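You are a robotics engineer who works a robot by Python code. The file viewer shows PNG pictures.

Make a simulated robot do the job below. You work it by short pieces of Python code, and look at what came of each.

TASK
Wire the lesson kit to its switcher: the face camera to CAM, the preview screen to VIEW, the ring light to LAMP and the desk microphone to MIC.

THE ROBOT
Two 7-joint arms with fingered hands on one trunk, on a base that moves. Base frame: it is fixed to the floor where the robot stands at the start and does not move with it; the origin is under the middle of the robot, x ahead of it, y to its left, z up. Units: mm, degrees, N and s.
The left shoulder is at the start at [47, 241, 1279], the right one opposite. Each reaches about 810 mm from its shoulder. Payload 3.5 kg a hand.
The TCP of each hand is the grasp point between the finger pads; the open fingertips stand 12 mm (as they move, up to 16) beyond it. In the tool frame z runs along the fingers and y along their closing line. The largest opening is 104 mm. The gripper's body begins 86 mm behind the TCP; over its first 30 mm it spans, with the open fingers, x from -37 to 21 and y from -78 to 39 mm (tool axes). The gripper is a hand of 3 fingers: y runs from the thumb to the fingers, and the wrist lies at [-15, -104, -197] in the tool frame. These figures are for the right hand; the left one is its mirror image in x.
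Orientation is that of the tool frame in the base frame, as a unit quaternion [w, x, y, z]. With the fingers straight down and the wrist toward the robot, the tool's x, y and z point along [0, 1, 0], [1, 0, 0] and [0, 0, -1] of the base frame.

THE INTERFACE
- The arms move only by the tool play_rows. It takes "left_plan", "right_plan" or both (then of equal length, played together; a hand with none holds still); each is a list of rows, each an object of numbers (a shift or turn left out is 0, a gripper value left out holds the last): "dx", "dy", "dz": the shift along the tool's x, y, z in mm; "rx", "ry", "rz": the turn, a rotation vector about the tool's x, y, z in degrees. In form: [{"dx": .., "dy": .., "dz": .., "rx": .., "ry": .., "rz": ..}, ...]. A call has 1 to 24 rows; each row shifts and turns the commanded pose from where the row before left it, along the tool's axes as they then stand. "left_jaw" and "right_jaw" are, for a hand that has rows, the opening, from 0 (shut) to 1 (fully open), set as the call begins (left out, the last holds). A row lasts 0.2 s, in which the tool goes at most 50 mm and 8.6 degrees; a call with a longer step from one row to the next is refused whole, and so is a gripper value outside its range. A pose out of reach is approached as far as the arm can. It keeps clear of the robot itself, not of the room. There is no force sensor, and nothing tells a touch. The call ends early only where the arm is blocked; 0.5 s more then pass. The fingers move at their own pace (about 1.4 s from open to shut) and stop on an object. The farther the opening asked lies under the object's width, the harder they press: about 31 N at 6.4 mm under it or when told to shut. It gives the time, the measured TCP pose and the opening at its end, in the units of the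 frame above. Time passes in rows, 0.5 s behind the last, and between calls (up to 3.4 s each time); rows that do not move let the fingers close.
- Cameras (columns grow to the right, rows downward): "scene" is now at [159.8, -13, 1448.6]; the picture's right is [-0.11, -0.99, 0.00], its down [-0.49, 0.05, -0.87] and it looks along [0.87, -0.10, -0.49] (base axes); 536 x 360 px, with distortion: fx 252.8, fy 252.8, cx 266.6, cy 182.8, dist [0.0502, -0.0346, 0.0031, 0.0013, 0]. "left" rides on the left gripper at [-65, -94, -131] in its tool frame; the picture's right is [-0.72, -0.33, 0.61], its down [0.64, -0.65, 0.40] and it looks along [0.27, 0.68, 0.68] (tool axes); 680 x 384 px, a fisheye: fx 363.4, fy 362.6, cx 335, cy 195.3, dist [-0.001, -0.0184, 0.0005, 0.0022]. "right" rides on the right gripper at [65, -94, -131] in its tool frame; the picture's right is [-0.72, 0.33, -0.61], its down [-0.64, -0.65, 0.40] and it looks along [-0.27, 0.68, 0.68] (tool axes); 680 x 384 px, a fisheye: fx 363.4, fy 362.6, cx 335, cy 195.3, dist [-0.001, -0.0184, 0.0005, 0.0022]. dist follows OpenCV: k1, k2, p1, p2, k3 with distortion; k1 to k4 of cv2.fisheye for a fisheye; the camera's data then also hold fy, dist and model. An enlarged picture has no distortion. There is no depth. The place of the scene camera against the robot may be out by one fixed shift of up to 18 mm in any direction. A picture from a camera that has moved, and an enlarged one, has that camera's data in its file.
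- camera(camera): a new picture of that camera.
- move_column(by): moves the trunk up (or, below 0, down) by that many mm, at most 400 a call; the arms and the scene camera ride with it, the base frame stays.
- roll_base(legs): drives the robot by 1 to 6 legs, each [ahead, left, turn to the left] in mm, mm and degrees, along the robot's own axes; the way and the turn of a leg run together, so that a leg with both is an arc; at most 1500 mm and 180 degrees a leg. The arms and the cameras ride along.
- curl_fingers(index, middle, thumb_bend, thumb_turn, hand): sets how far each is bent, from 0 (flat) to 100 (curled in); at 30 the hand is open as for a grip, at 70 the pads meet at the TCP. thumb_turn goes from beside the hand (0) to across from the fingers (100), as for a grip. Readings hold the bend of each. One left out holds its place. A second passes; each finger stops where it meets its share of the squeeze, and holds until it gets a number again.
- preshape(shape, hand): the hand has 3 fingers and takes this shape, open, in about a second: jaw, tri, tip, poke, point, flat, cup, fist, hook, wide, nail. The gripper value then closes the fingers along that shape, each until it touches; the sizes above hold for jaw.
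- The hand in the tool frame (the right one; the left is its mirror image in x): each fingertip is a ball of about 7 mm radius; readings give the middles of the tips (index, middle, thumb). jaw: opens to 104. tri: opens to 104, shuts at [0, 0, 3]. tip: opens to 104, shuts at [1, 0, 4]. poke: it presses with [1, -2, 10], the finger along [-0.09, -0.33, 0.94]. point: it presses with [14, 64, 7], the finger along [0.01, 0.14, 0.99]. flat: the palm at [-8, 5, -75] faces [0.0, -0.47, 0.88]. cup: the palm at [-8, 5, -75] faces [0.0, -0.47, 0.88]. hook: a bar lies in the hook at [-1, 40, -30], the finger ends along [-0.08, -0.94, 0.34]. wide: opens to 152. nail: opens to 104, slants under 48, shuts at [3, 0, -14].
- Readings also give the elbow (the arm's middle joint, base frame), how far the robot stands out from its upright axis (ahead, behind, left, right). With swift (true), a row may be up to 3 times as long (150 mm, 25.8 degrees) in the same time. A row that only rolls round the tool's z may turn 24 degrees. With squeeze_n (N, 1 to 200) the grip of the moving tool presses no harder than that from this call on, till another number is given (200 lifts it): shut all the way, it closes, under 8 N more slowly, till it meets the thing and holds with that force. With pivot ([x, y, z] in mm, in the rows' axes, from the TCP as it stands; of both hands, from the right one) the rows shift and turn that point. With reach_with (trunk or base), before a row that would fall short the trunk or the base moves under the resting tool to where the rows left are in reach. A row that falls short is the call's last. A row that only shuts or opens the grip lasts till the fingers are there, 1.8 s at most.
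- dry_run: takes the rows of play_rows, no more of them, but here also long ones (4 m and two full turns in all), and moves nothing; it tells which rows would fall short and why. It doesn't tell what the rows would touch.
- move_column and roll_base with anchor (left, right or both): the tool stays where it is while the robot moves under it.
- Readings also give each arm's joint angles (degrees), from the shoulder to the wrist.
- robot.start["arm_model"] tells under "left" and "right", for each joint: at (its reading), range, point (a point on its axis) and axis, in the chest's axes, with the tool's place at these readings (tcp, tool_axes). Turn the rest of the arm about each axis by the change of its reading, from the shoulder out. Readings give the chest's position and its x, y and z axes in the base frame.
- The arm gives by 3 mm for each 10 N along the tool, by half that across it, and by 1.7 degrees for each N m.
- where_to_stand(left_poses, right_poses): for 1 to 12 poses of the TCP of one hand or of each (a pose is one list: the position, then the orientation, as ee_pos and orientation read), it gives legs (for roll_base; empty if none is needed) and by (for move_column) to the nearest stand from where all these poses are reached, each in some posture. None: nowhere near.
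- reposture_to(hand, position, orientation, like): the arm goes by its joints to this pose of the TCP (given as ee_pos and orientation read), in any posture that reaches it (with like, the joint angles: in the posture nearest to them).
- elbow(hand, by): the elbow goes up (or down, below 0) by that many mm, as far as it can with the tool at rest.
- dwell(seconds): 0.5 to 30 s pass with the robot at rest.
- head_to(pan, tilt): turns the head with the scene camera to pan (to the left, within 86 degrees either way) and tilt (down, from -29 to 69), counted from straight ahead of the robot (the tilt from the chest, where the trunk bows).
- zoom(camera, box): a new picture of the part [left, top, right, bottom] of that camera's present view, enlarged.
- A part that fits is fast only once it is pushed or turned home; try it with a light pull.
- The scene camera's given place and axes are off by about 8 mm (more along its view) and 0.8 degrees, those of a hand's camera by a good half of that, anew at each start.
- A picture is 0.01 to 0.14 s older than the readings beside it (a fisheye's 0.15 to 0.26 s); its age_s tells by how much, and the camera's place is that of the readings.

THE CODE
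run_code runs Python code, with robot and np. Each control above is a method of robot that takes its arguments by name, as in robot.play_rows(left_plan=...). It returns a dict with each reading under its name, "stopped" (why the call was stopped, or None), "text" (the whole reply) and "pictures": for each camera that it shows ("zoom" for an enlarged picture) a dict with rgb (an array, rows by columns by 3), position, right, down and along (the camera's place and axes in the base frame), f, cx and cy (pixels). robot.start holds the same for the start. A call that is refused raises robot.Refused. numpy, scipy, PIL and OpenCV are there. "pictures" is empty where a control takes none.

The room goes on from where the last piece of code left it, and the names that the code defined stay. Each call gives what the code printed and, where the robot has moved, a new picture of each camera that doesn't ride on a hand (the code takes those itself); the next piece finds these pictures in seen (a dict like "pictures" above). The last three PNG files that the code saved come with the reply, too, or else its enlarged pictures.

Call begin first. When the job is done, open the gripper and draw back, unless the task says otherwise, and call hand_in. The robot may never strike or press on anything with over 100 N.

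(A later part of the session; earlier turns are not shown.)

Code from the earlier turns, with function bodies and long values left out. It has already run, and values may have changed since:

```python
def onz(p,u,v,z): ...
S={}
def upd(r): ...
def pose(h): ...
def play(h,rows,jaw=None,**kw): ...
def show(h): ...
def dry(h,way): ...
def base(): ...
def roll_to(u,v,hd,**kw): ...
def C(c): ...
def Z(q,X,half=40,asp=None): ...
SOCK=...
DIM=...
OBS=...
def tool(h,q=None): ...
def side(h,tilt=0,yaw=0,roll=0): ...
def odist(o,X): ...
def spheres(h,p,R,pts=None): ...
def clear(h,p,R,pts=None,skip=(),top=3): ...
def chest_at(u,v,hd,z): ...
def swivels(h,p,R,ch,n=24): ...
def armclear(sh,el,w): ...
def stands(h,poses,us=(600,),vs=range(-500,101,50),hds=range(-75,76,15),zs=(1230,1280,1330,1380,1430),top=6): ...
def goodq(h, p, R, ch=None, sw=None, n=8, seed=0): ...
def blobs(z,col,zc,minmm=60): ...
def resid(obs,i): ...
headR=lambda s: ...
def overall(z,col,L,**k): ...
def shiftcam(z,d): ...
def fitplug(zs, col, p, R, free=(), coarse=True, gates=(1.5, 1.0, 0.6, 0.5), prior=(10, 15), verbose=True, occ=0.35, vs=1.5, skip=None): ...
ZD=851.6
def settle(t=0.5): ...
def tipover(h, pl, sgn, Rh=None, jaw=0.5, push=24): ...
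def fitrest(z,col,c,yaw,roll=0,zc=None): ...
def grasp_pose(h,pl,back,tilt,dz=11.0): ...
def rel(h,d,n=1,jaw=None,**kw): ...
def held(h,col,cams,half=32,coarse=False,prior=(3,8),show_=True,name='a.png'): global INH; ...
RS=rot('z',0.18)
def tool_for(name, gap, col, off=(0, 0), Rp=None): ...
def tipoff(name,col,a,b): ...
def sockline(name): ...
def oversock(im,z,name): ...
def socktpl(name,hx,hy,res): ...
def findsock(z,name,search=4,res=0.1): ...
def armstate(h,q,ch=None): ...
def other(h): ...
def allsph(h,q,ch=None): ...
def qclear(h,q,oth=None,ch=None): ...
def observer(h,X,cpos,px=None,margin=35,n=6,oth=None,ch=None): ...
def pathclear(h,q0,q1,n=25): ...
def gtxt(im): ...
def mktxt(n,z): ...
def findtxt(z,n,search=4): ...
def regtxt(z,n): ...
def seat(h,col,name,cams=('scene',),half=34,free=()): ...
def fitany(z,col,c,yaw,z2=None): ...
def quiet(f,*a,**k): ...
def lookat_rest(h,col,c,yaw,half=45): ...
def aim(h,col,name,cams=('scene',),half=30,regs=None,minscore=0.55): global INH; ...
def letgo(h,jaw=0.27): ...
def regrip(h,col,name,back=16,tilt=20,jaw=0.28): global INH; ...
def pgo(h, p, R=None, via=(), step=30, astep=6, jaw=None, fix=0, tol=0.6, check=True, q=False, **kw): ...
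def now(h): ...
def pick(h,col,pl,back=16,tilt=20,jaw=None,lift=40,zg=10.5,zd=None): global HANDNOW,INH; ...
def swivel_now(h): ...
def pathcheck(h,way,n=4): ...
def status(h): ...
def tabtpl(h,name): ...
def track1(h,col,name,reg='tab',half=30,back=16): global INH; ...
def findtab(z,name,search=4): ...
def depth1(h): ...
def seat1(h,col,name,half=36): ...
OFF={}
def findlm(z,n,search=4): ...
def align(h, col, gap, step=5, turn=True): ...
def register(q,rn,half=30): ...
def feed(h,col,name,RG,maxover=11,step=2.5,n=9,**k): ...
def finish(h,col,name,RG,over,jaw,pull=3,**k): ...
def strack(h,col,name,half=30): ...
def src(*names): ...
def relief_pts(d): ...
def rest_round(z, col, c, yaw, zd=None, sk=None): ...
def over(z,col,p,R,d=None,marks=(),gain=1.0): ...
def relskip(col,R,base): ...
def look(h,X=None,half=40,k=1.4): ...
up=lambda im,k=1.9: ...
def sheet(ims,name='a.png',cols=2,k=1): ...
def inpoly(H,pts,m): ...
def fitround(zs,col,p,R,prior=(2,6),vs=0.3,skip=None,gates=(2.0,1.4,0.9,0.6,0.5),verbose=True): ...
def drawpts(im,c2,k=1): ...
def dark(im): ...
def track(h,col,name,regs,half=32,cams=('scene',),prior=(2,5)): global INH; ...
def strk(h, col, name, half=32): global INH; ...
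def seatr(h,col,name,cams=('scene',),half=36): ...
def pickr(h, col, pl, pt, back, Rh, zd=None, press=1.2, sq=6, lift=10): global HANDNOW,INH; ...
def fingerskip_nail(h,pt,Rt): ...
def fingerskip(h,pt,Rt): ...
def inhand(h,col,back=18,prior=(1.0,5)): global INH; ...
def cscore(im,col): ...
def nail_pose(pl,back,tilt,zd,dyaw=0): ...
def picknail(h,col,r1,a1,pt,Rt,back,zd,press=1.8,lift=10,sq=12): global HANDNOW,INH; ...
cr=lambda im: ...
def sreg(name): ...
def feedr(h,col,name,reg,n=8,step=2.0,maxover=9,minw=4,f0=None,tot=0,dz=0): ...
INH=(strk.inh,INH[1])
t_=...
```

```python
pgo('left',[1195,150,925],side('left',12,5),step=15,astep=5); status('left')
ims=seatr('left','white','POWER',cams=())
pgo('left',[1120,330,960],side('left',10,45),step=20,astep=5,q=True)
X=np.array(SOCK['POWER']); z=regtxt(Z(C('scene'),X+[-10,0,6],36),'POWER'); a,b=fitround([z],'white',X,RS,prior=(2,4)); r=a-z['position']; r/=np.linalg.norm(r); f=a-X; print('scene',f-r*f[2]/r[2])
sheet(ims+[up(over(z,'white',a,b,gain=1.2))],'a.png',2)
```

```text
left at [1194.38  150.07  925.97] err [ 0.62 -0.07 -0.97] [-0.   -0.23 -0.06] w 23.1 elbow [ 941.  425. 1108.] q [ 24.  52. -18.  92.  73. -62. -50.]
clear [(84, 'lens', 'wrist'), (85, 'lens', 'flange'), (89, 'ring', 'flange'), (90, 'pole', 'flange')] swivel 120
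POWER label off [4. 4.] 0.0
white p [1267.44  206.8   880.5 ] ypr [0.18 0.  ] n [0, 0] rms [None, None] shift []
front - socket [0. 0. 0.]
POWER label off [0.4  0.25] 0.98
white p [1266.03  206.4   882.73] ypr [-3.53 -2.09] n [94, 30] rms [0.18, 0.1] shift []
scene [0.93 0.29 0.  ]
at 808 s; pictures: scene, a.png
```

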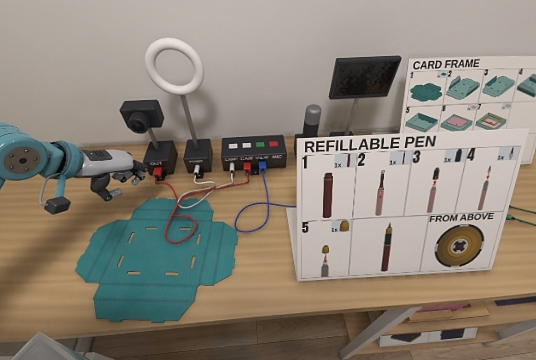

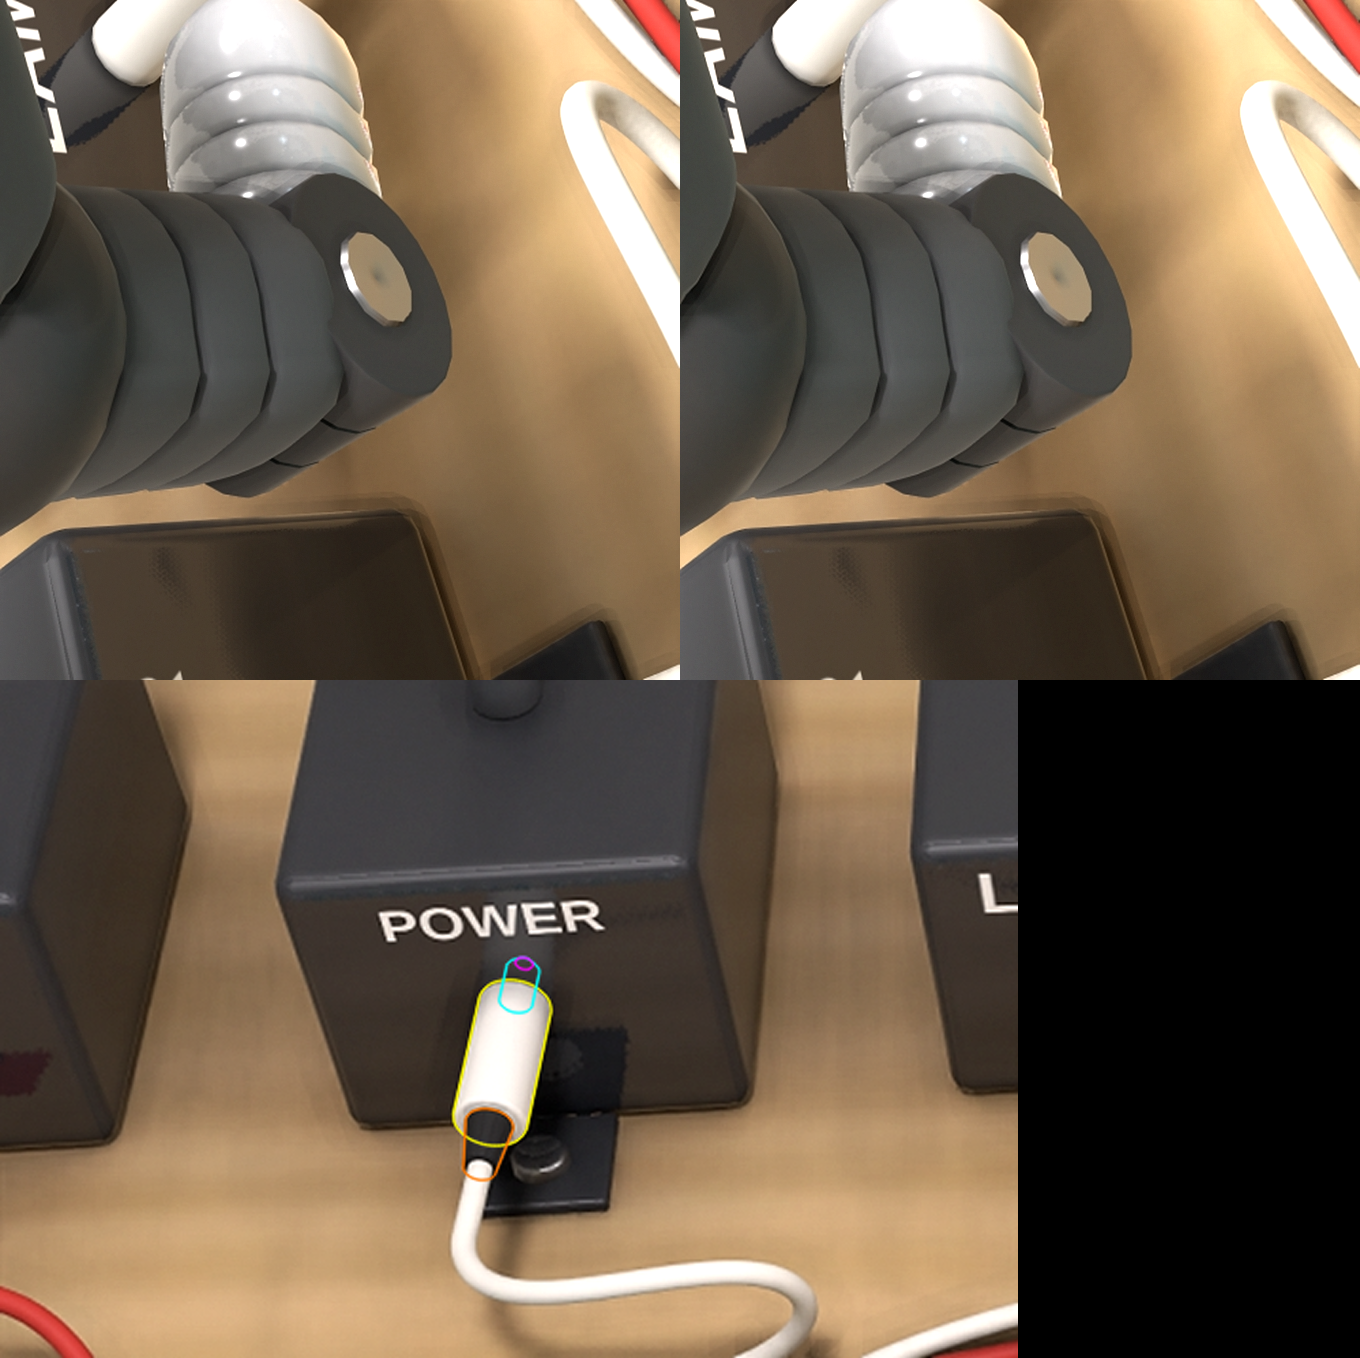

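```python
pgo('left',[1185,235,945],side('left',0,0),step=20,astep=5,q=True); status('left')
l=C('left'); print(l['position']); ims=seatr('left','white','POWER',cams=())
sheet(ims+look('left'),'a.png',2)
```

```text
clear [(33, 'lens', 'flange'), (40, 'lens', 'palm'), (56, 'facecam', 'flange'), (62, 'lens', 'wrist')] swivel 113
[1114.9   331.47 1078.05]
POWER label off [ 0.4  -3.95] 0.07
white p [1267.44  206.92  880.43] ypr [-2.38 -1.59] n [13, 0] rms [0.09, None] shift []
front - socket [ 0.01  0.12 -0.07]
at 810 s; pictures: scene, a.png
```

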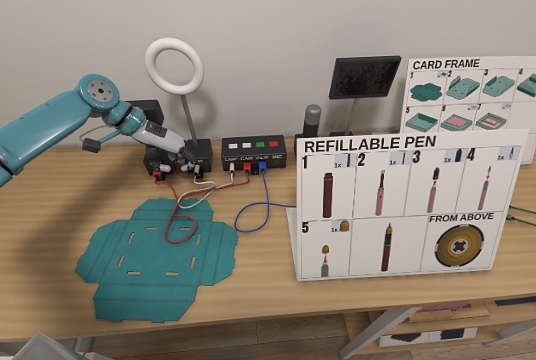

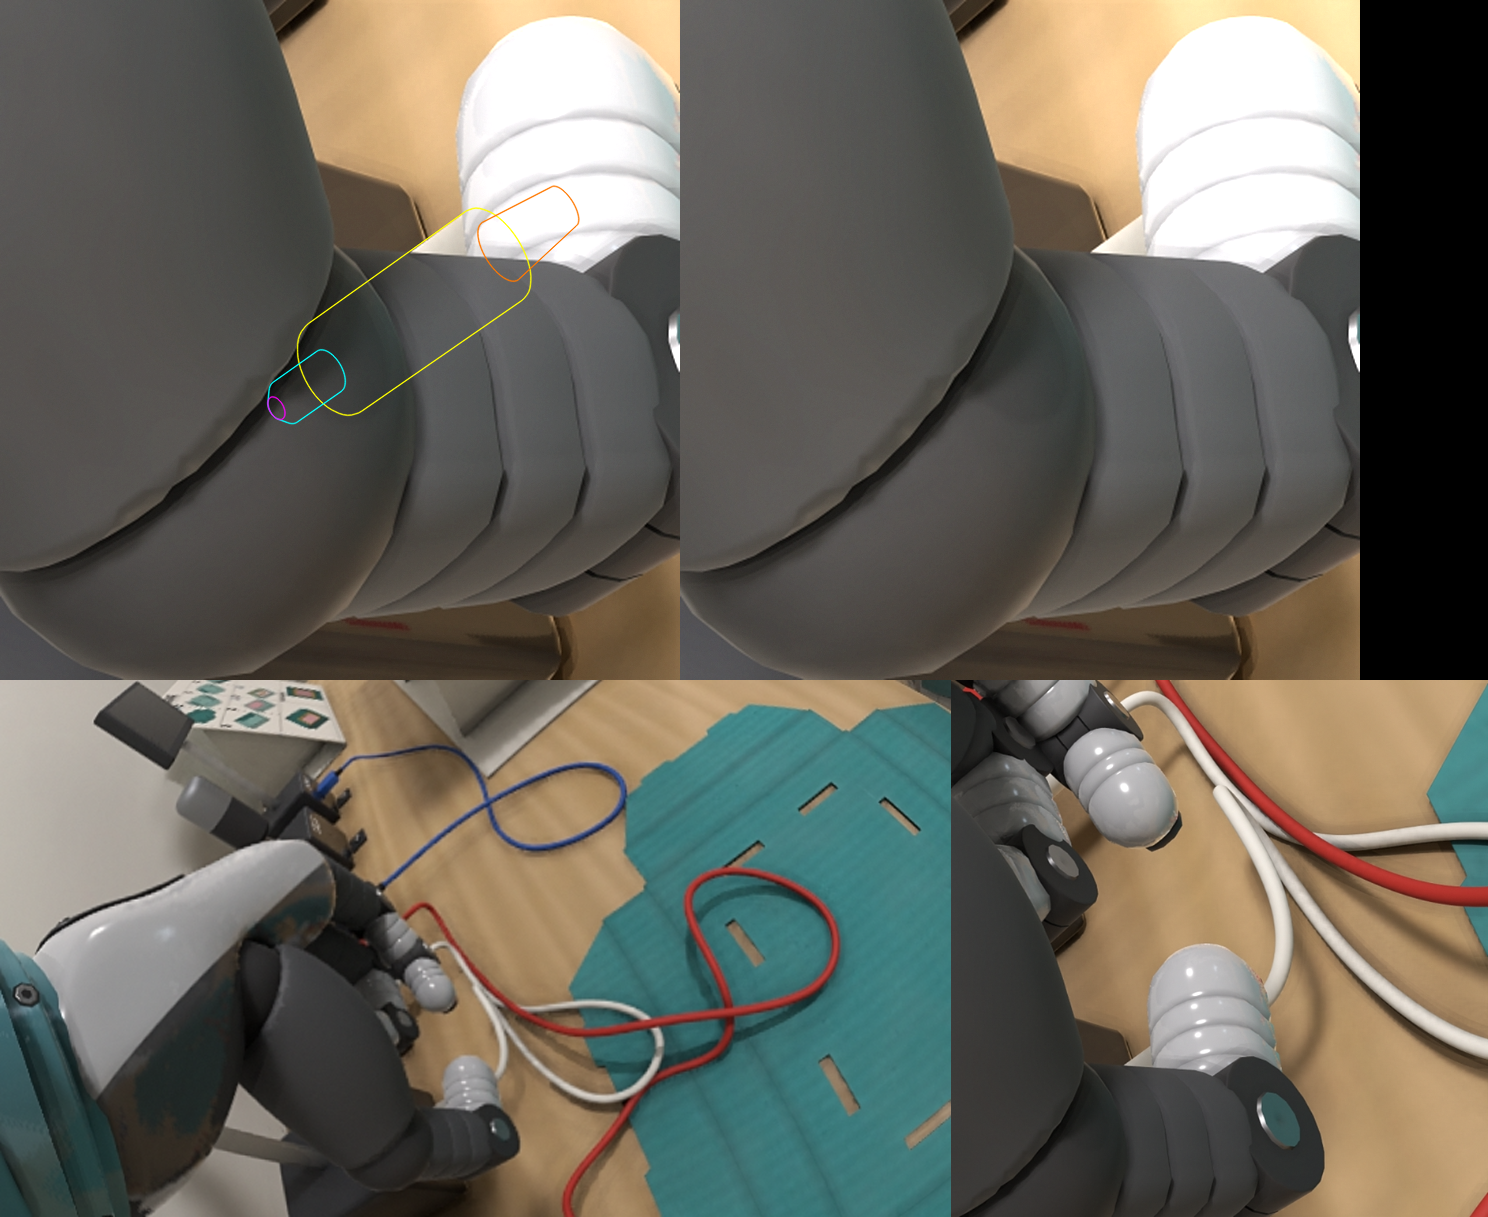

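```python
p=np.array([1205,235,945.]); R=side('left',40,0); print(clear('left',p,R,skip=()))
pgo('left',p,R,via=[([1175,235,948],side('left',15,0))],step=20,astep=5,q=True); status('left')
X=np.array(SOCK['POWER']); zl=regtxt(Z(C('left'),X+[-10,0,6],36),'POWER'); a,b=fitround([zl,z],'white',X,RS,prior=(3,5),vs=0.05); print('front - socket',a-X)
sheet([over(fitround.views[0],'white',a,b,gain=1.2),np.clip(zl['rgb']*1.2,0,255).astype(np.uint8)],'a.png',2)
```

```text
[(78, 'cambox', 'thumb'), (79, 'lampbox', 'thumb'), (82, 'lens', 'thumb')]
clear [(93, 'lens', 'palm'), (96, 'lens', 'flange'), (115, 'facecam', 'palm'), (116, 'pole', 'palm')] swivel 97
POWER label off [ 1.   -0.65] 0.98
white p [1267.15  207.24  881.07] ypr [-2.46 -0.88] n [92, 28, 94, 30] rms [0.12, 0.07, 0.28, 0.11] shift [0.   0.01 0.  ]
front - socket [-0.29  0.44  0.57]
at 813 s; pictures: scene, a.png
```

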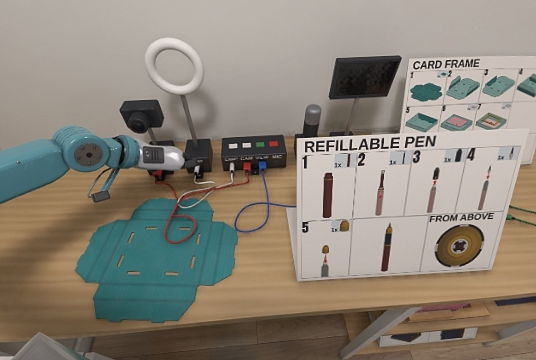

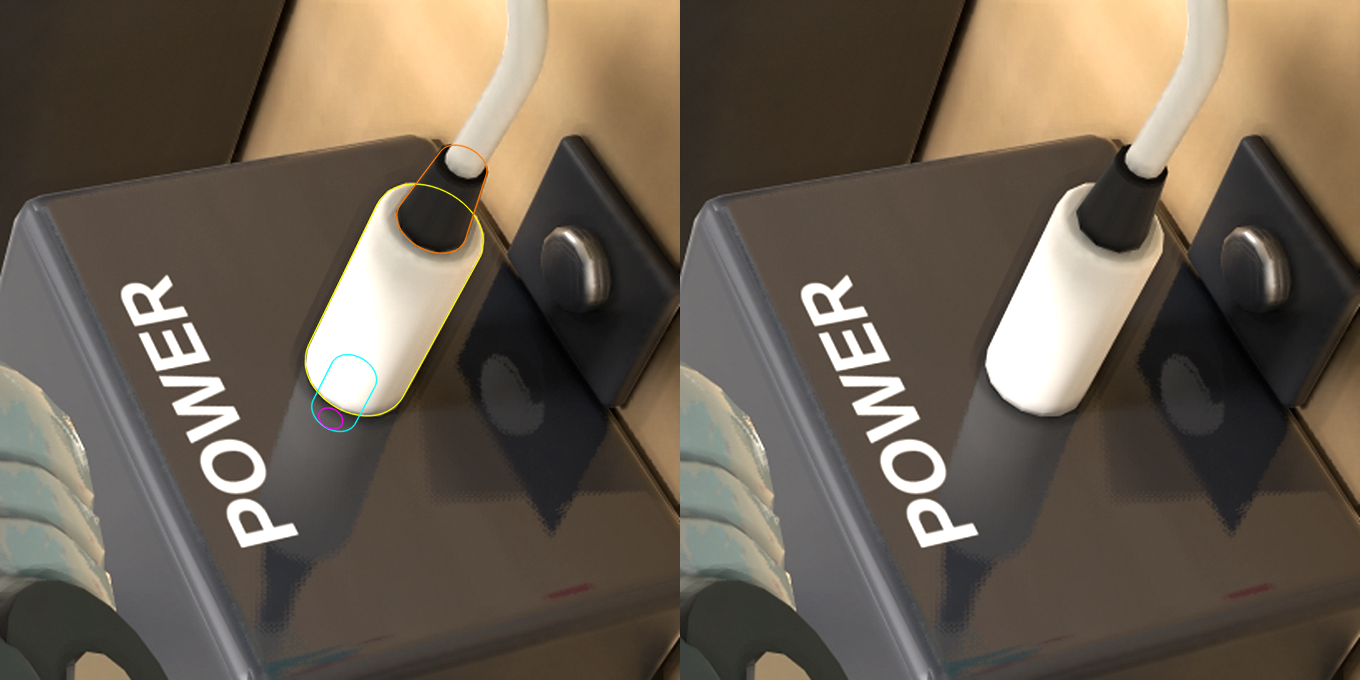

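```python
pgo('left',[1120,260,980],side('left',25,20),step=25,astep=5,q=True)
roll_to(480,60,-30); status('left')
ims=[]
for pan,tilt in((-10,35),(-50,40),(-50,65)):
    r=upd(robot.head_to(pan=pan,tilt=tilt)); q=C('scene'); ims.append(up(q['rgb'],1.65))
sheet(ims,'a.png',2); show('right'); print(OBS)
```

```text
base [483.77  62.06] hd -30.0 chest [ 502.78   46.29 1279.8 ] bow 4.3 out [414.0, 261.0, 575.0, 480.0] travel [-375.0, 379.0]
clear [(184, 'desk', 'palm'), (206, 'poster', 'palm'), (211, 'desk', 'cam'), (223, 'desk', 'flange')] swivel 108
right tcp [ 429.   -370.04  913.9 ] y [ 0.94 -0.34  0.  ] z [ 0. -0. -1.] w 20.9 elbow [ 119.8  -169.84 1172.  ] wrist [ 325.83 -348.06 1110.68] q [-66.5, 24.5, 43.9, 139.3, 63.1, -45.7, -22.3]
{'poster': ('quad', array([[ 922.5,  -27. ,  852. ],
       [1074. ,  -28. , 1114. ],
       [1074. , -458. , 1114. ],
       [ 922.5, -458. ,  852. ]])), 'foot': ('box', [922, -458, 850], [1118, -27, 855]), 'gusset': ('quad', array([[1105, -112,  852],
       [1046, -112, 1068],
       [1046, -376, 1068],
       [1105, -376,  852]])), 'switcher': ('box', [1268, -56, 850], [1350, 139, 912]), 'micbox': ('box', [1268, -157, 850], [1350, -90, 912]), 'scrbox': ('box', [1268, -268, 850], [1350, -198, 912]), 'lampbox': ('box', [1268, 173, 850], [1350, 240, 912]), 'cambox': ('box', [1268, 283, 850], [1350, 351, 912]), 'mic': ('box', [1288, -145, 930], [1332, -101, 1035]), 'screen': ('box', [1295, -310, 1055], [1325, -157, 1160]), 'pole': ('box', [1303, 200, 912], [1317, 213, 1090]), 'ring': ('box', [1300, 147, 1085], [1320, 267, 1205]), 'facecam': ('box', [1290, 277, 1000], [1330, 357, 1060]), 'lens': ('box', [1262, 297, 1010], [1290, 337, 1050]), 'cardposter': ('quad', array([[1225, -385,  852],
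       [1377, -385, 1114],
       [1377, -825, 1114],
       [1225, -825,  852]])), 'desk': ('box', [862, -1100, 820], [1430, 850, 851]), 'wallL': ('box', [-500, 838, 0], [1500, 900, 2500]), 'wallB': ('box', [1410, -1500, 0], [1500, 900, 2500]), 'cab': ('box', [-400, 385, 0], [880, 850, 800])}
at 821 s; pictures: scene, a.png
```

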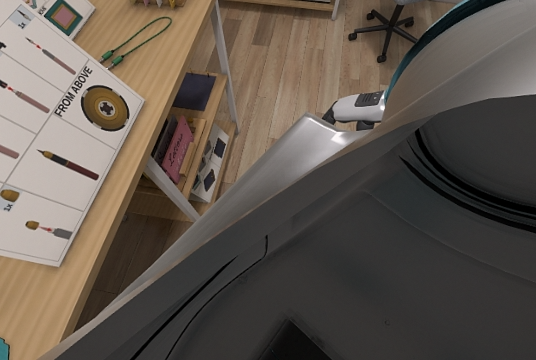

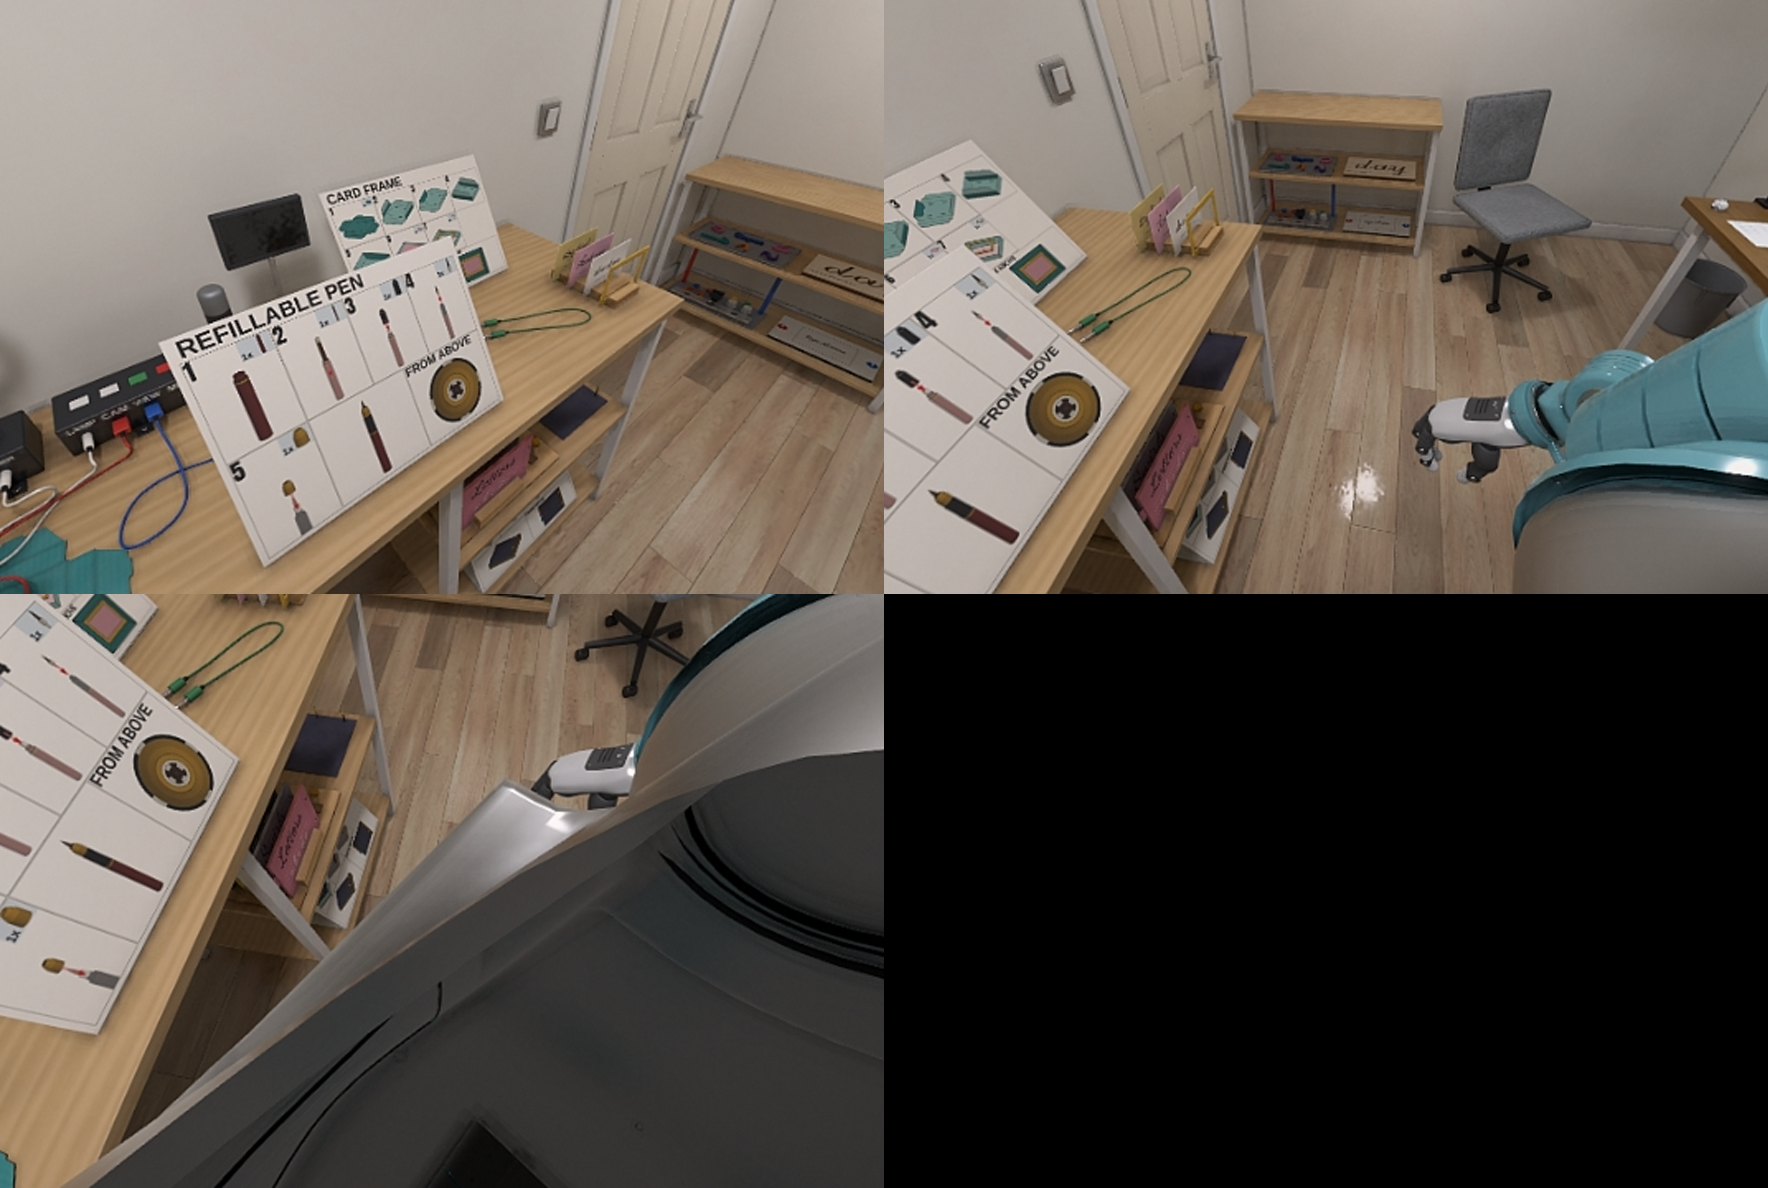

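```python
r=upd(robot.head_to(pan=-50,tilt=40)); q=C('scene')
for n,(a,b) in dict(chair1=(1493,310),chair2=(1445,280),shelf=(1417,255),deskleg=(1275,418),leg2=(1622,350),bin=(1690,335)).items(): print(n,onz(q,(a-884)/1.65,b/1.65,0).round())
z=Z(q,[1040,-680,855],120); print(blobs(z,'green',858))
sheet([up(z['rgb'])],'a.png',1)
```

```text
chair1 [  -19. -1803.     0.]
chair2 [  208. -2014.     0.]
shelf [  363. -2236.     0.]
deskleg [ 894. -986.    0.]
leg2 [ -552. -1627.     0.]
bin [ -896. -1790.     0.]
[(array([1086.94, -586.4 ,  858.  ]), np.float64(74.38813595407089)), (array([1050.16, -571.47,  858.  ]), np.float64(93.20095406862147))]
at 822 s; pictures: scene, a.png
```

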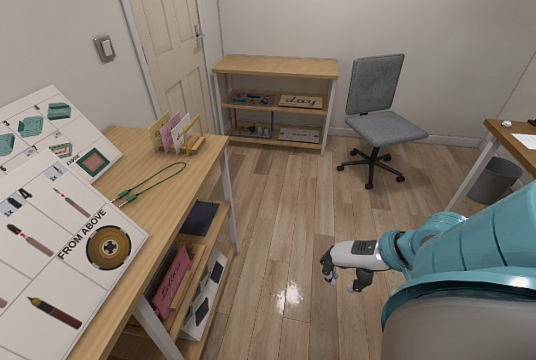

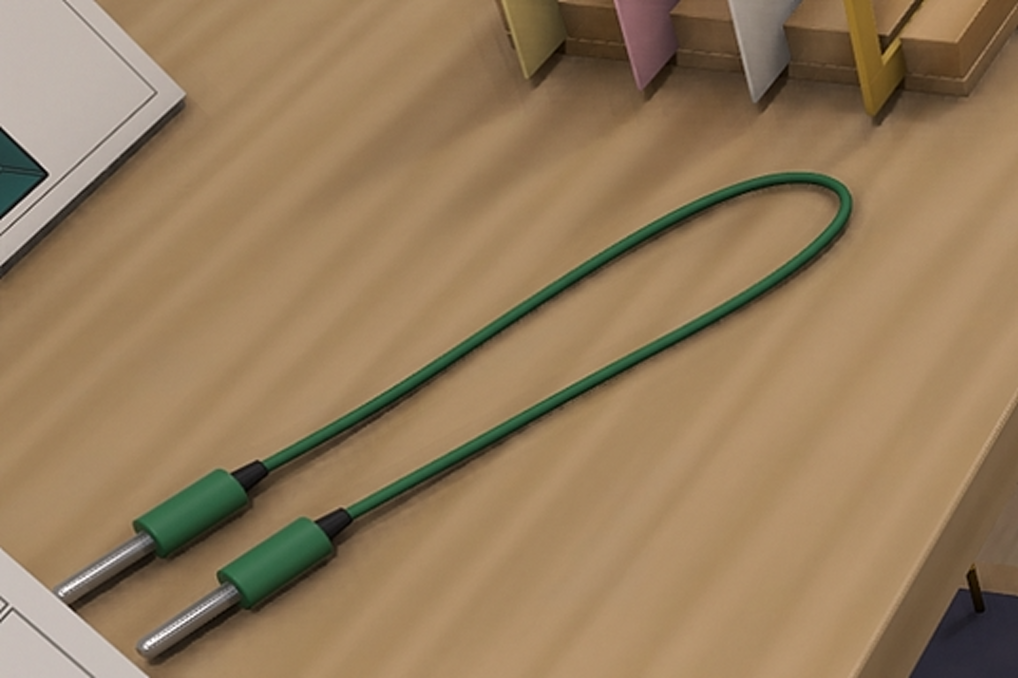

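```python
OBS['rack']=('box',[900,-1020,850],[1130,-850,1010])
upd(robot.move_column(by=200)); base(); show('left')
p,R=pose('left'); way=[(p+[-10,0,70],side('left',30,30))]; print(dry('left',way))
pgo('left',*way[0],step=25); status('left')
upd(robot.head_to(pan=-20,tilt=45))
```

```text
base [483.38  61.96] hd -30.0 chest [ 485.04   59.91 1479.3 ] bow 0.5 out [415.0, 267.0, 583.0, 490.0] travel [-575.0, 179.0]
left tcp [1015.86  237.08 1178.9 ] y [ 0.34 -0.94 -0.  ] z [ 0.41  0.15 -0.9 ] w 23.1 elbow [ 720.27  511.7  1347.4 ] wrist [ 913.47  310.09 1363.39] q [-28.4, 61.0, 21.4, 125.2, 53.8, -53.3, -24.7]
every row is in reach
left fingertips at the last pose, as now bent (base frame): [[1031.0, -41.0, 1259.0], [1018.0, -21.0, 1294.0], [1020.0, -5.0, 1261.0]]
left at [1005.9   238.08 1248.53] err [-0.04 -1.    0.37] [ 0.21  0.02 -0.31] w 23.1 elbow [ 729.  510. 1351.] q [-25.  62.  28. 138.  45. -70.  -7.]
clear [(273, 'wallL', 'upper'), (283, 'wallL', 'fore'), (297, 'poster', 'palm'), (310, 'ring', 'palm')] swivel 113
at 828 s; pictures: scene
```

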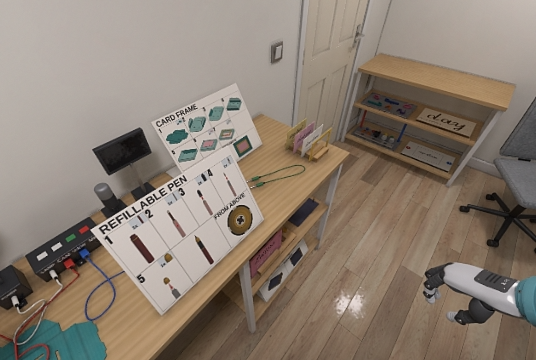

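```python
DIM['green'].update(rl=10.0,rd0=8.0,rd1=5.2,L=32,D=15)
Gs=[rest_round(z,'green',c,65) for c in([1050,-571.5],[1087,-586.4])]
for G in Gs: fitplug([z],'green',*G,free=('L','D'),coarse=False,prior=(0.6,3))
g,Rh,c=nail_pose(Gs[0],20,22,ZD); print(g)
for u,v,hd in((520,-800,-30),(520,-750,-15),(560,-850,0),(520,-850,0),(500,-750,0),(500,-700,-30)):
    ch=chest_at(u,v,hd,1300); q_,pts=goodq('left',g,Rh,ch=ch); L_,sw=swivels('left',g,Rh,ch)
    print(u,v,hd,q_.round(),pts[3].round(),round(L_),[round(armclear(*s[1:])) for s in sw],clear('left',g,Rh,pts,skip=('thumb','fing'),top=2))
sheet([up(overall(z,'green',Gs))],'a.png',1)
```

```text
green rest [1056.86 -553.23  859.1 ] 66.3
green rest [1093.84 -568.21  859.1 ] 65.9
green p [1056.74 -553.18  858.95] ypr [68.82 -0.77 -0.02] n [95] rms [0.23] shift [] {'L': 32.15, 'D': 13.45}
green p [1093.7  -568.16  858.91] ypr [68.24 -0.39 -0.01] n [96] rms [0.25] shift [] {'L': 32.15, 'D': 13.33}
[1052.15 -564.94  846.48]
520 -800 -30 [-18.  22.  16. 113.   5. -59.  -1.] [ 673. -472. 1031.] 368 [101, 93, 90, 91, 96, 104, 113] [(52, 'desk', 'palm'), (76, 'poster', 'flange')]
520 -750 -15 [  6.  21. -13. 103.  -3. -65.   4.] [ 690. -440. 1016.] 408 [105, 95, 88, 86, 90, 97, 107] [(52, 'desk', 'palm'), (76, 'poster', 'flange')]
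560 -850 0 [ 10.  22. -16.  99.   7. -59. -10.] [ 663. -503. 1021.] 423 [106, 99, 95, 95, 98, 105, 113] [(52, 'desk', 'palm'), (76, 'poster', 'flange')]
520 -850 0 [ 18.  22. -19.  89.   9. -57. -10.] [ 662. -506. 1031.] 454 [109, 102, 98, 97, 100, 106, 113] [(52, 'desk', 'palm'), (76, 'poster', 'flange')]
500 -750 0 [ 25.  11. -28.  83.  -2. -60.  -1.] [ 676. -465. 1030.] 475 [108, 100, 95, 93, 94, 100, 107] [(52, 'desk', 'palm'), (76, 'poster', 'flange')]
500 -700 -30 [ -4.  20.  -0. 109.  -7. -67.   9.] [ 703. -418. 1015.] 386 [104, 93, 80, 78, 85, 95, 105] [(52, 'desk', 'palm'), (76, 'poster', 'flange')]
at 828 s; pictures: a.png
```

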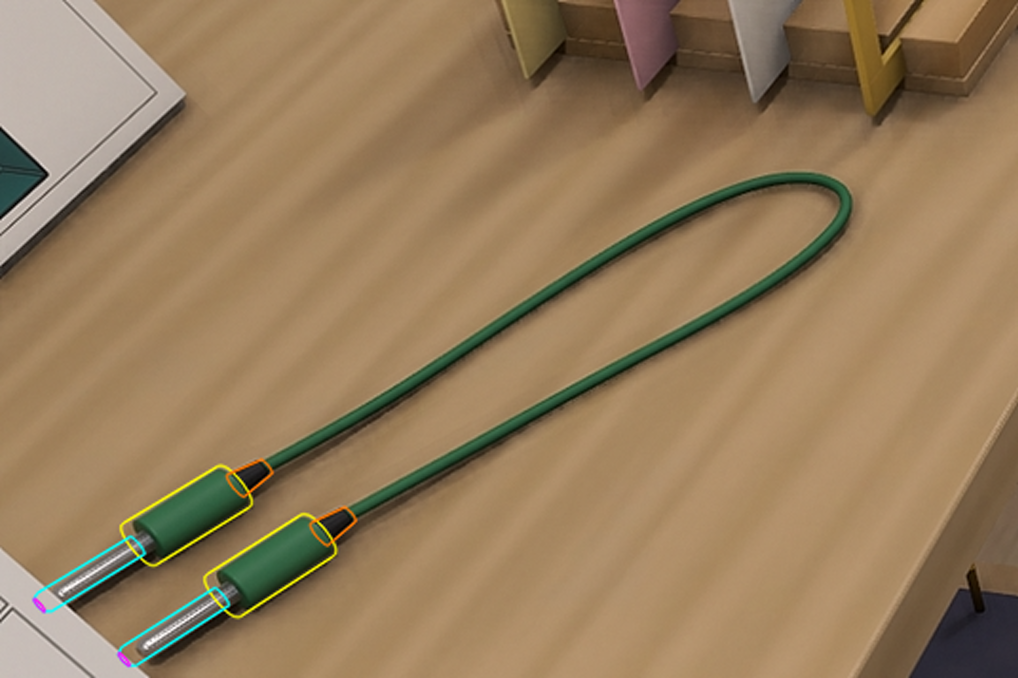

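```python
DIM['green'].update(L=28,D=14)
roll_to(500,-800,-30); show('left'); status('left'); upd(robot.head_to(pan=45,tilt=50))
q=C('scene'); z=Z(q,[1060,-575,858],60); print(blobs(z,'green',858)); sheet([up(z['rgb'])],'a.png',1)
```

```text
base [ 490.11 -791.38] hd -30.2 chest [ 494.8  -797.19 1480.2 ] bow 0.5 out [411.0, 267.0, 590.0, 489.0] travel [-574.0, 180.0]
left tcp [1016.32 -620.03 1249.5 ] y [ 0.5  -0.86  0.  ] z [ 0.43  0.25 -0.87] w 23.1 elbow [ 741.45 -348.87 1351.5 ] wrist [ 890.05 -572.53 1427.4 ] q [-25.0, 62.1, 27.5, 137.4, 45.1, -69.5, -7.2]
clear [(268, 'poster', 'palm'), (283, 'poster', 'flange'), (319, 'poster', 'cam'), (322, 'poster', 'fore')] swivel 113
[(array([1088.44, -583.75,  858.  ]), np.float64(65.40666627644457)), (array([1051.52, -568.7 ,  858.  ]), np.float64(62.98166026896686))]
at 834 s; pictures: scene, a.png
```

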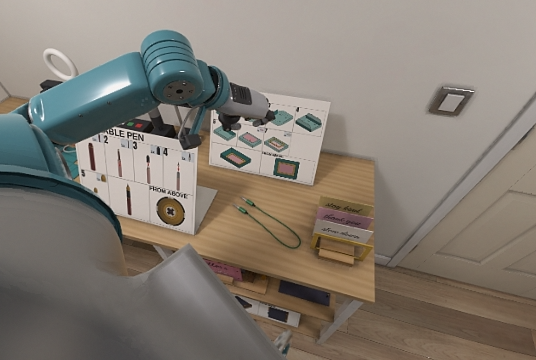

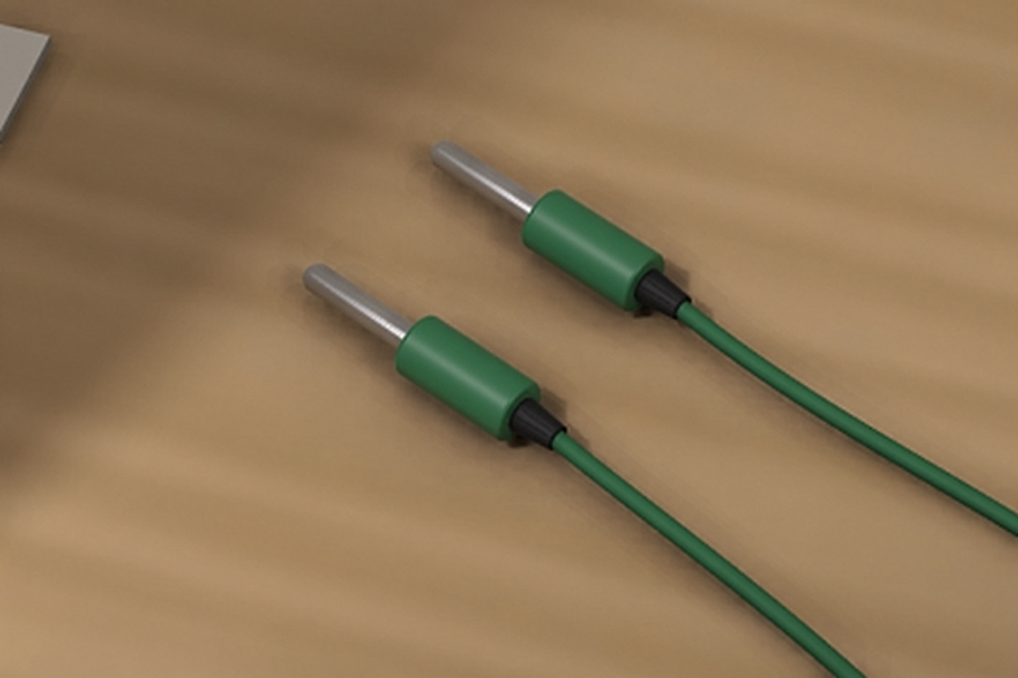

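```python
Gs=[rest_round(z,'green',c,65) for c in([1051.5,-568.7],[1088.4,-583.7])]
upd(robot.move_column(by=-170)); status('left')
g,Rh,c=nail_pose(Gs[0],20,22,ZD); way=[(np.array([1040,-600,980.]),side('left',22,55)),(g+[10,0,50],Rh)]; pathcheck('left',way,2)
pgo('left',*way[1],via=way[:1],step=22,astep=5,jaw=0.25); status('left')
l=C('left'); pt,Rt=tool('left',l); a1=Z(l,[1060,-560,858],50); sheet([a1['rgb'],np.repeat((cscore(a1['rgb'],'green')*255).astype(np.uint8)[...,None],3,2)],'a.png',2)
```

```text
green rest [1055.57 -557.38  858.6 ] 68.2
green rest [1092.49 -572.3   858.6 ] 68.1
clear [(171, 'poster', 'palm'), (173, 'poster', 'flange'), (207, 'poster', 'wrist'), (209, 'poster', 'fore')] swivel 118
[1028. -610. 1030.] [(146, 'poster', 'flange'), (146, 'poster', 'palm')] L 276 [199, 192, 187, 183, 182, 185, 168]
[1040. -600.  980.] [(123, 'poster', 'flange'), (123, 'poster', 'palm')] L 309 [169, 162, 157, 155, 156, 161, 168]
[1051. -585.  938.] [(102, 'poster', 'flange'), (104, 'poster', 'palm')] L 339 [145, 137, 133, 132, 134, 140, 148]
[1061. -569.  896.] [(85, 'poster', 'flange'), (91, 'poster', 'palm')] L 373 [122, 114, 109, 108, 112, 119, 128]
left at [1062.05 -570.03  893.99] err [-0.8   0.78  2.49] [-0.13  0.1   0.16] w 26.1 elbow [ 706. -430. 1070.] q [-12.  37.   8. 112.   8. -66.  12.]
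clear [(86, 'poster', 'flange'), (92, 'poster', 'palm'), (100, 'desk', 'palm'), (109, 'poster', 'wrist')] swivel 130
at 840 s; pictures: scene, a.png
```

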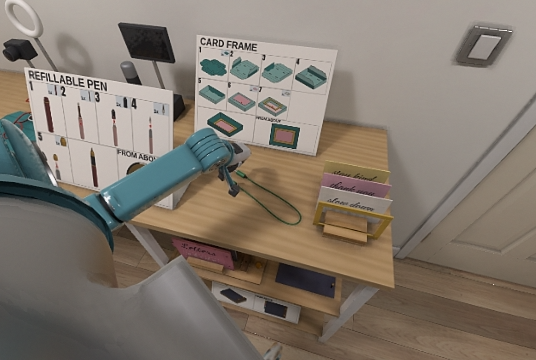

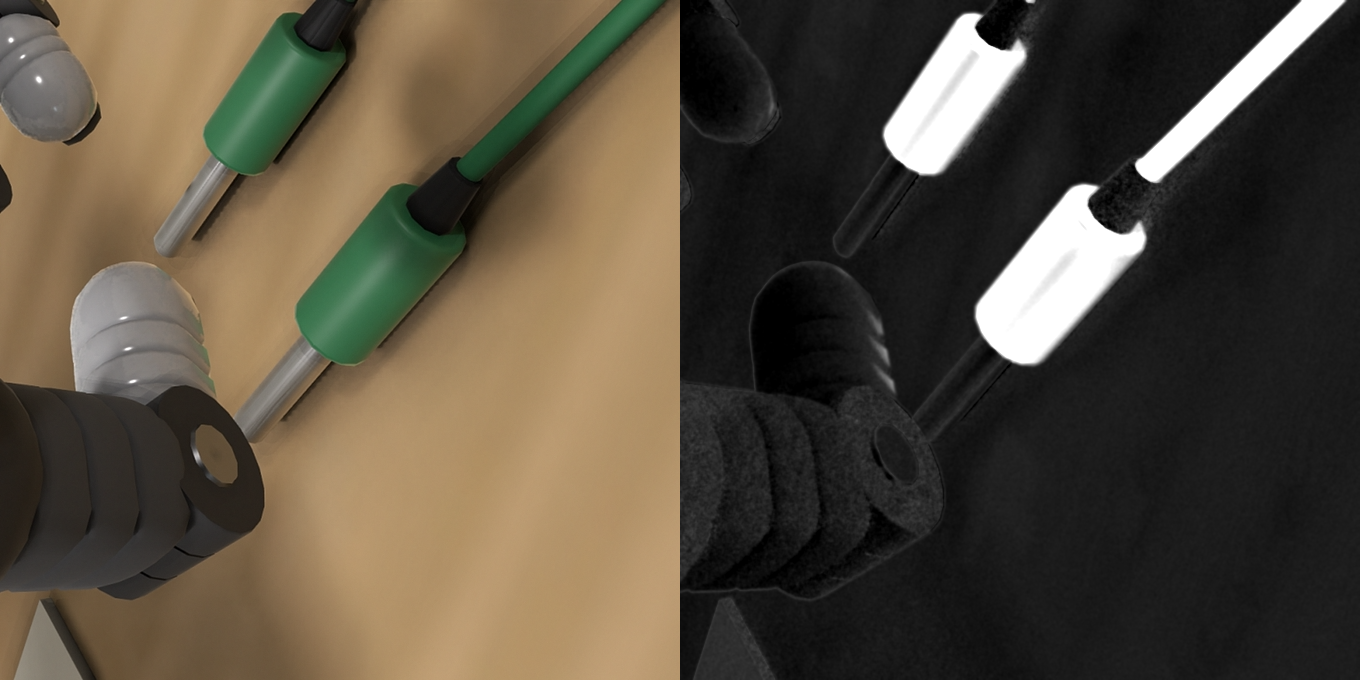

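```python
Lf=[]
for G in Gs:
    r0=rest_round(a1,'green',(G[0]-G[1][:,0]*14)[:2],68)
    for rr in(1.0,1.7,2.3):
        DIM['green']['r']=rr; r_=fitplug([a1],'green',*r0,free=('L','D'),coarse=False,prior=(0.3,1.0),skip=relskip('green',r0[1],None))
    DIM['green']['r']=1.7; Lf.append(fitplug([a1],'green',*r0,free=('L','D'),coarse=False,prior=(0.3,1.0),skip=relskip('green',r0[1],None),verbose=False))
im=a1['rgb']
for a,b,d in Lf: im=over(dict(a1,rgb=im),'green',a,b,d)
sheet([up(im[:500],2.4)],'a.png',1)
```

```text
green rest [1053.79 -558.75  858.6 ] 67.9
green p [1053.77 -558.55  858.71] ypr [67.76  0.2  -0.  ] n [95] rms [0.06] shift [] {'L': 28.27, 'D': 13.25}
green p [1053.77 -558.29  858.86] ypr [67.69  0.31 -0.  ] n [95] rms [0.08] shift [] {'L': 29.08, 'D': 13.25}
green p [1053.77 -558.11  858.97] ypr [67.63  0.43 -0.  ] n [95] rms [0.1] shift [] {'L': 29.74, 'D': 13.25}
green rest [1089.99 -573.1   858.6 ] 68.3
green p [1090.16 -573.09  858.82] ypr [68.04 -0.18  0.  ] n [95] rms [0.1] shift [] {'L': 28.35, 'D': 13.04}
green p [1090.16 -572.82  858.94] ypr [67.96 -0.09  0.  ] n [95] rms [0.1] shift [] {'L': 29.11, 'D': 13.04}
green p [1090.15 -572.63  859.03] ypr [67.86  0.01  0.  ] n [94] rms [0.11] shift [] {'L': 29.74, 'D': 13.04}
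at 840 s; pictures: a.png
```

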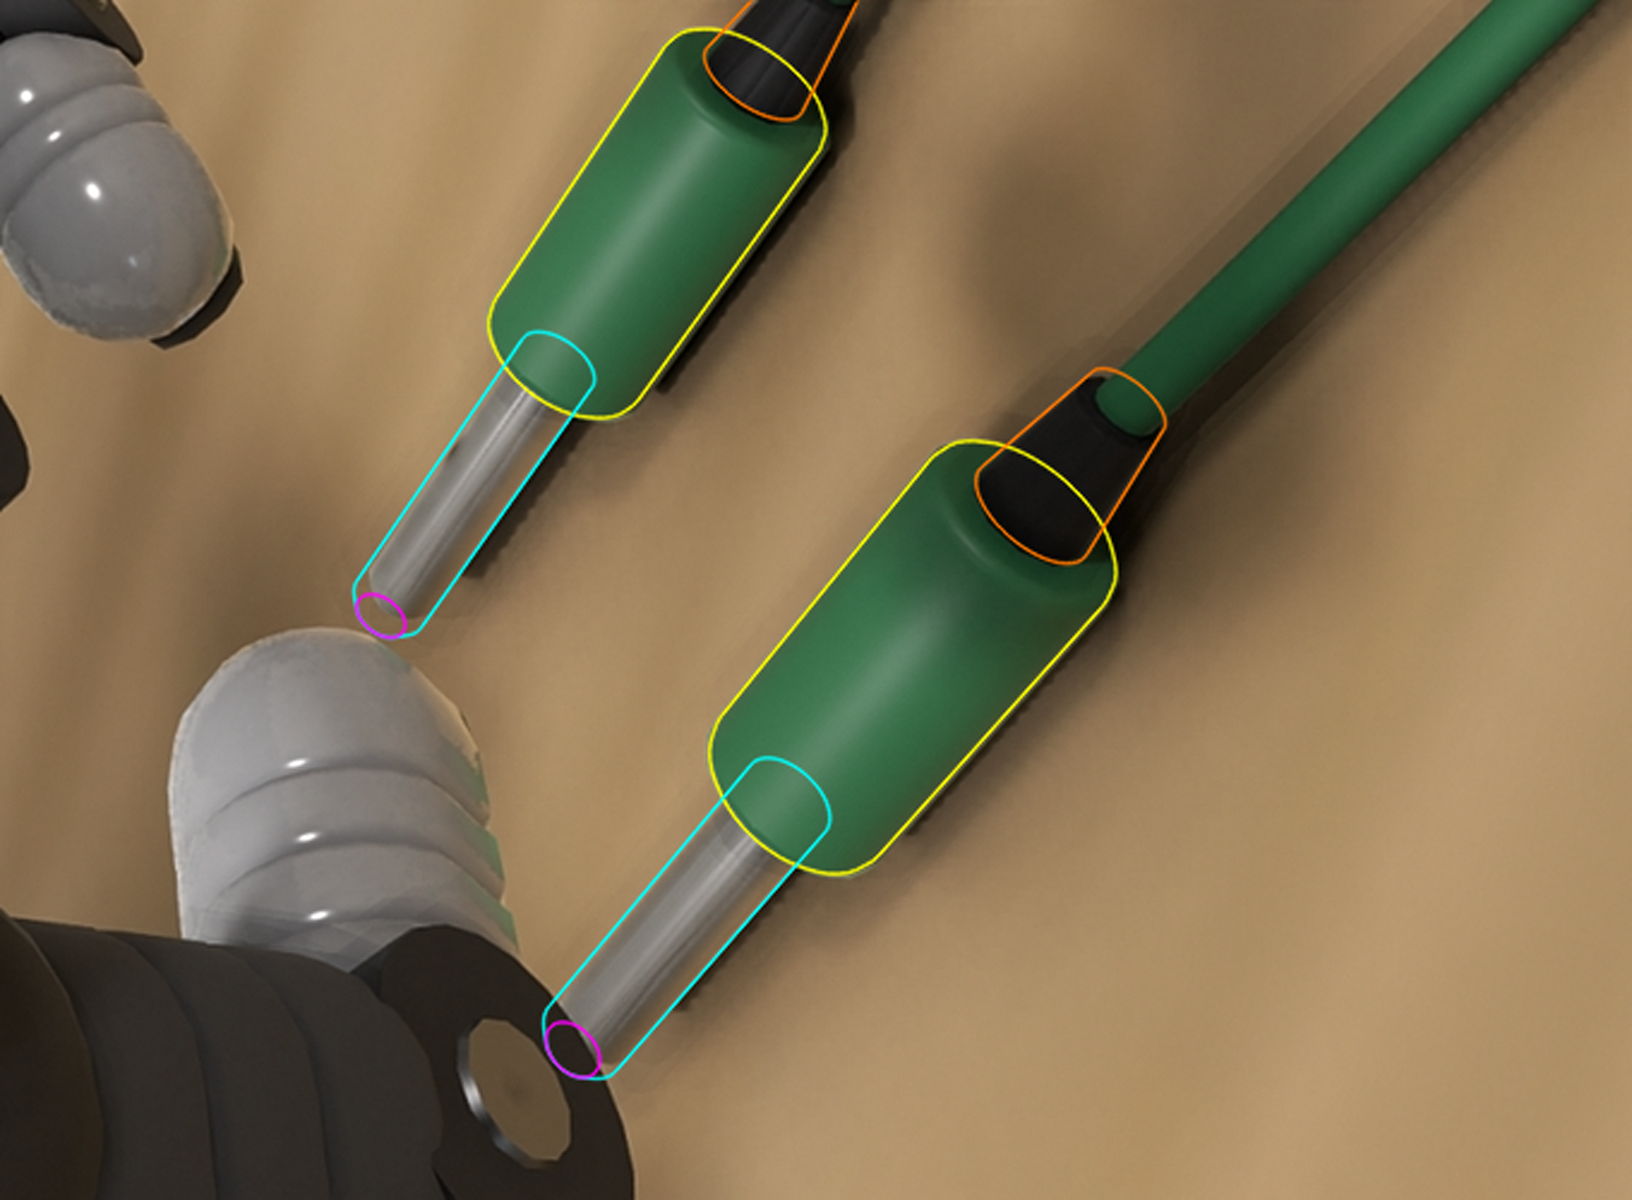

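```python
DIM['green'].update(L=28.0,D=13.0,r=1.0,tl=30.0,c=2.0,cl=2.5,rd0=7.8,rd1=5.2)
G0=fitround([a1],'green',*rest_round(a1,'green',(Lf[0][0]-Lf[0][1][:,0]*14)[:2],68),prior=(0.5,2))
upd(robot.preshape(shape='tip',hand='left')); play('left',[dict(dx=0)],jaw=0.24); settle()
g,Rh=grasp_pose('left',G0,12,15,10.5); print(clear('left',g,Rh,skip=('thumb','fing')))
pgo('left',g+[0,0,20],Rh,step=10,astep=5,q=True)
l=C('left'); pt,Rt=tool('left',l); a1=Z(l,g,40); r1=fitround([a1],'green',*G0,prior=(1.0,3),skip=fingerskip('left',pt,Rt),gates=(3,2,1.4,0.9,0.6))
r1=(r1[0]+(r1[0]-a1['position'])*((ZD+6.5-r1[0][2])/(r1[0][2]-a1['position'][2])),r1[1])
pickr('left','green',r1,pt,12,Rh)
```

```text
green rest [1054.34 -558.28  858.1 ] 68.0
green p [1053.75 -558.45  858.83] ypr [68.62 -1.44] n [95, 13] rms [0.16, 0.04] shift []
[(70, 'desk', 'palm'), (70, 'poster', 'flange'), (80, 'poster', 'palm')]
green p [1054.   -558.93  861.61] ypr [68.3  -0.83] n [71, 14] rms [0.13, 0.06] shift []
down [-0.65  0.12  0.52] [[0.6, 18.8, 4.0], [9.1, -4.3, -47.4], [-0.4, -21.1, 2.8]]
w 5.6 [[-1.2, 11.0, 5.5], [8.9, -2.7, -56.4], [-0.1, -12.1, 3.4]]
w 7.0 [[-0.8, 10.6, 4.4], [8.6, -2.2, -54.8], [0.1, -13.0, 4.2]]
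green p [1054.94 -560.3   864.8 ] ypr [59.96  7.27] n [60, 9] rms [0.33, 0.29] shift []
in hand [7.74 0.49 7.95] pinch [-3.24 -1.35  3.48]
at 852 s; pictures: scene, a.png
```

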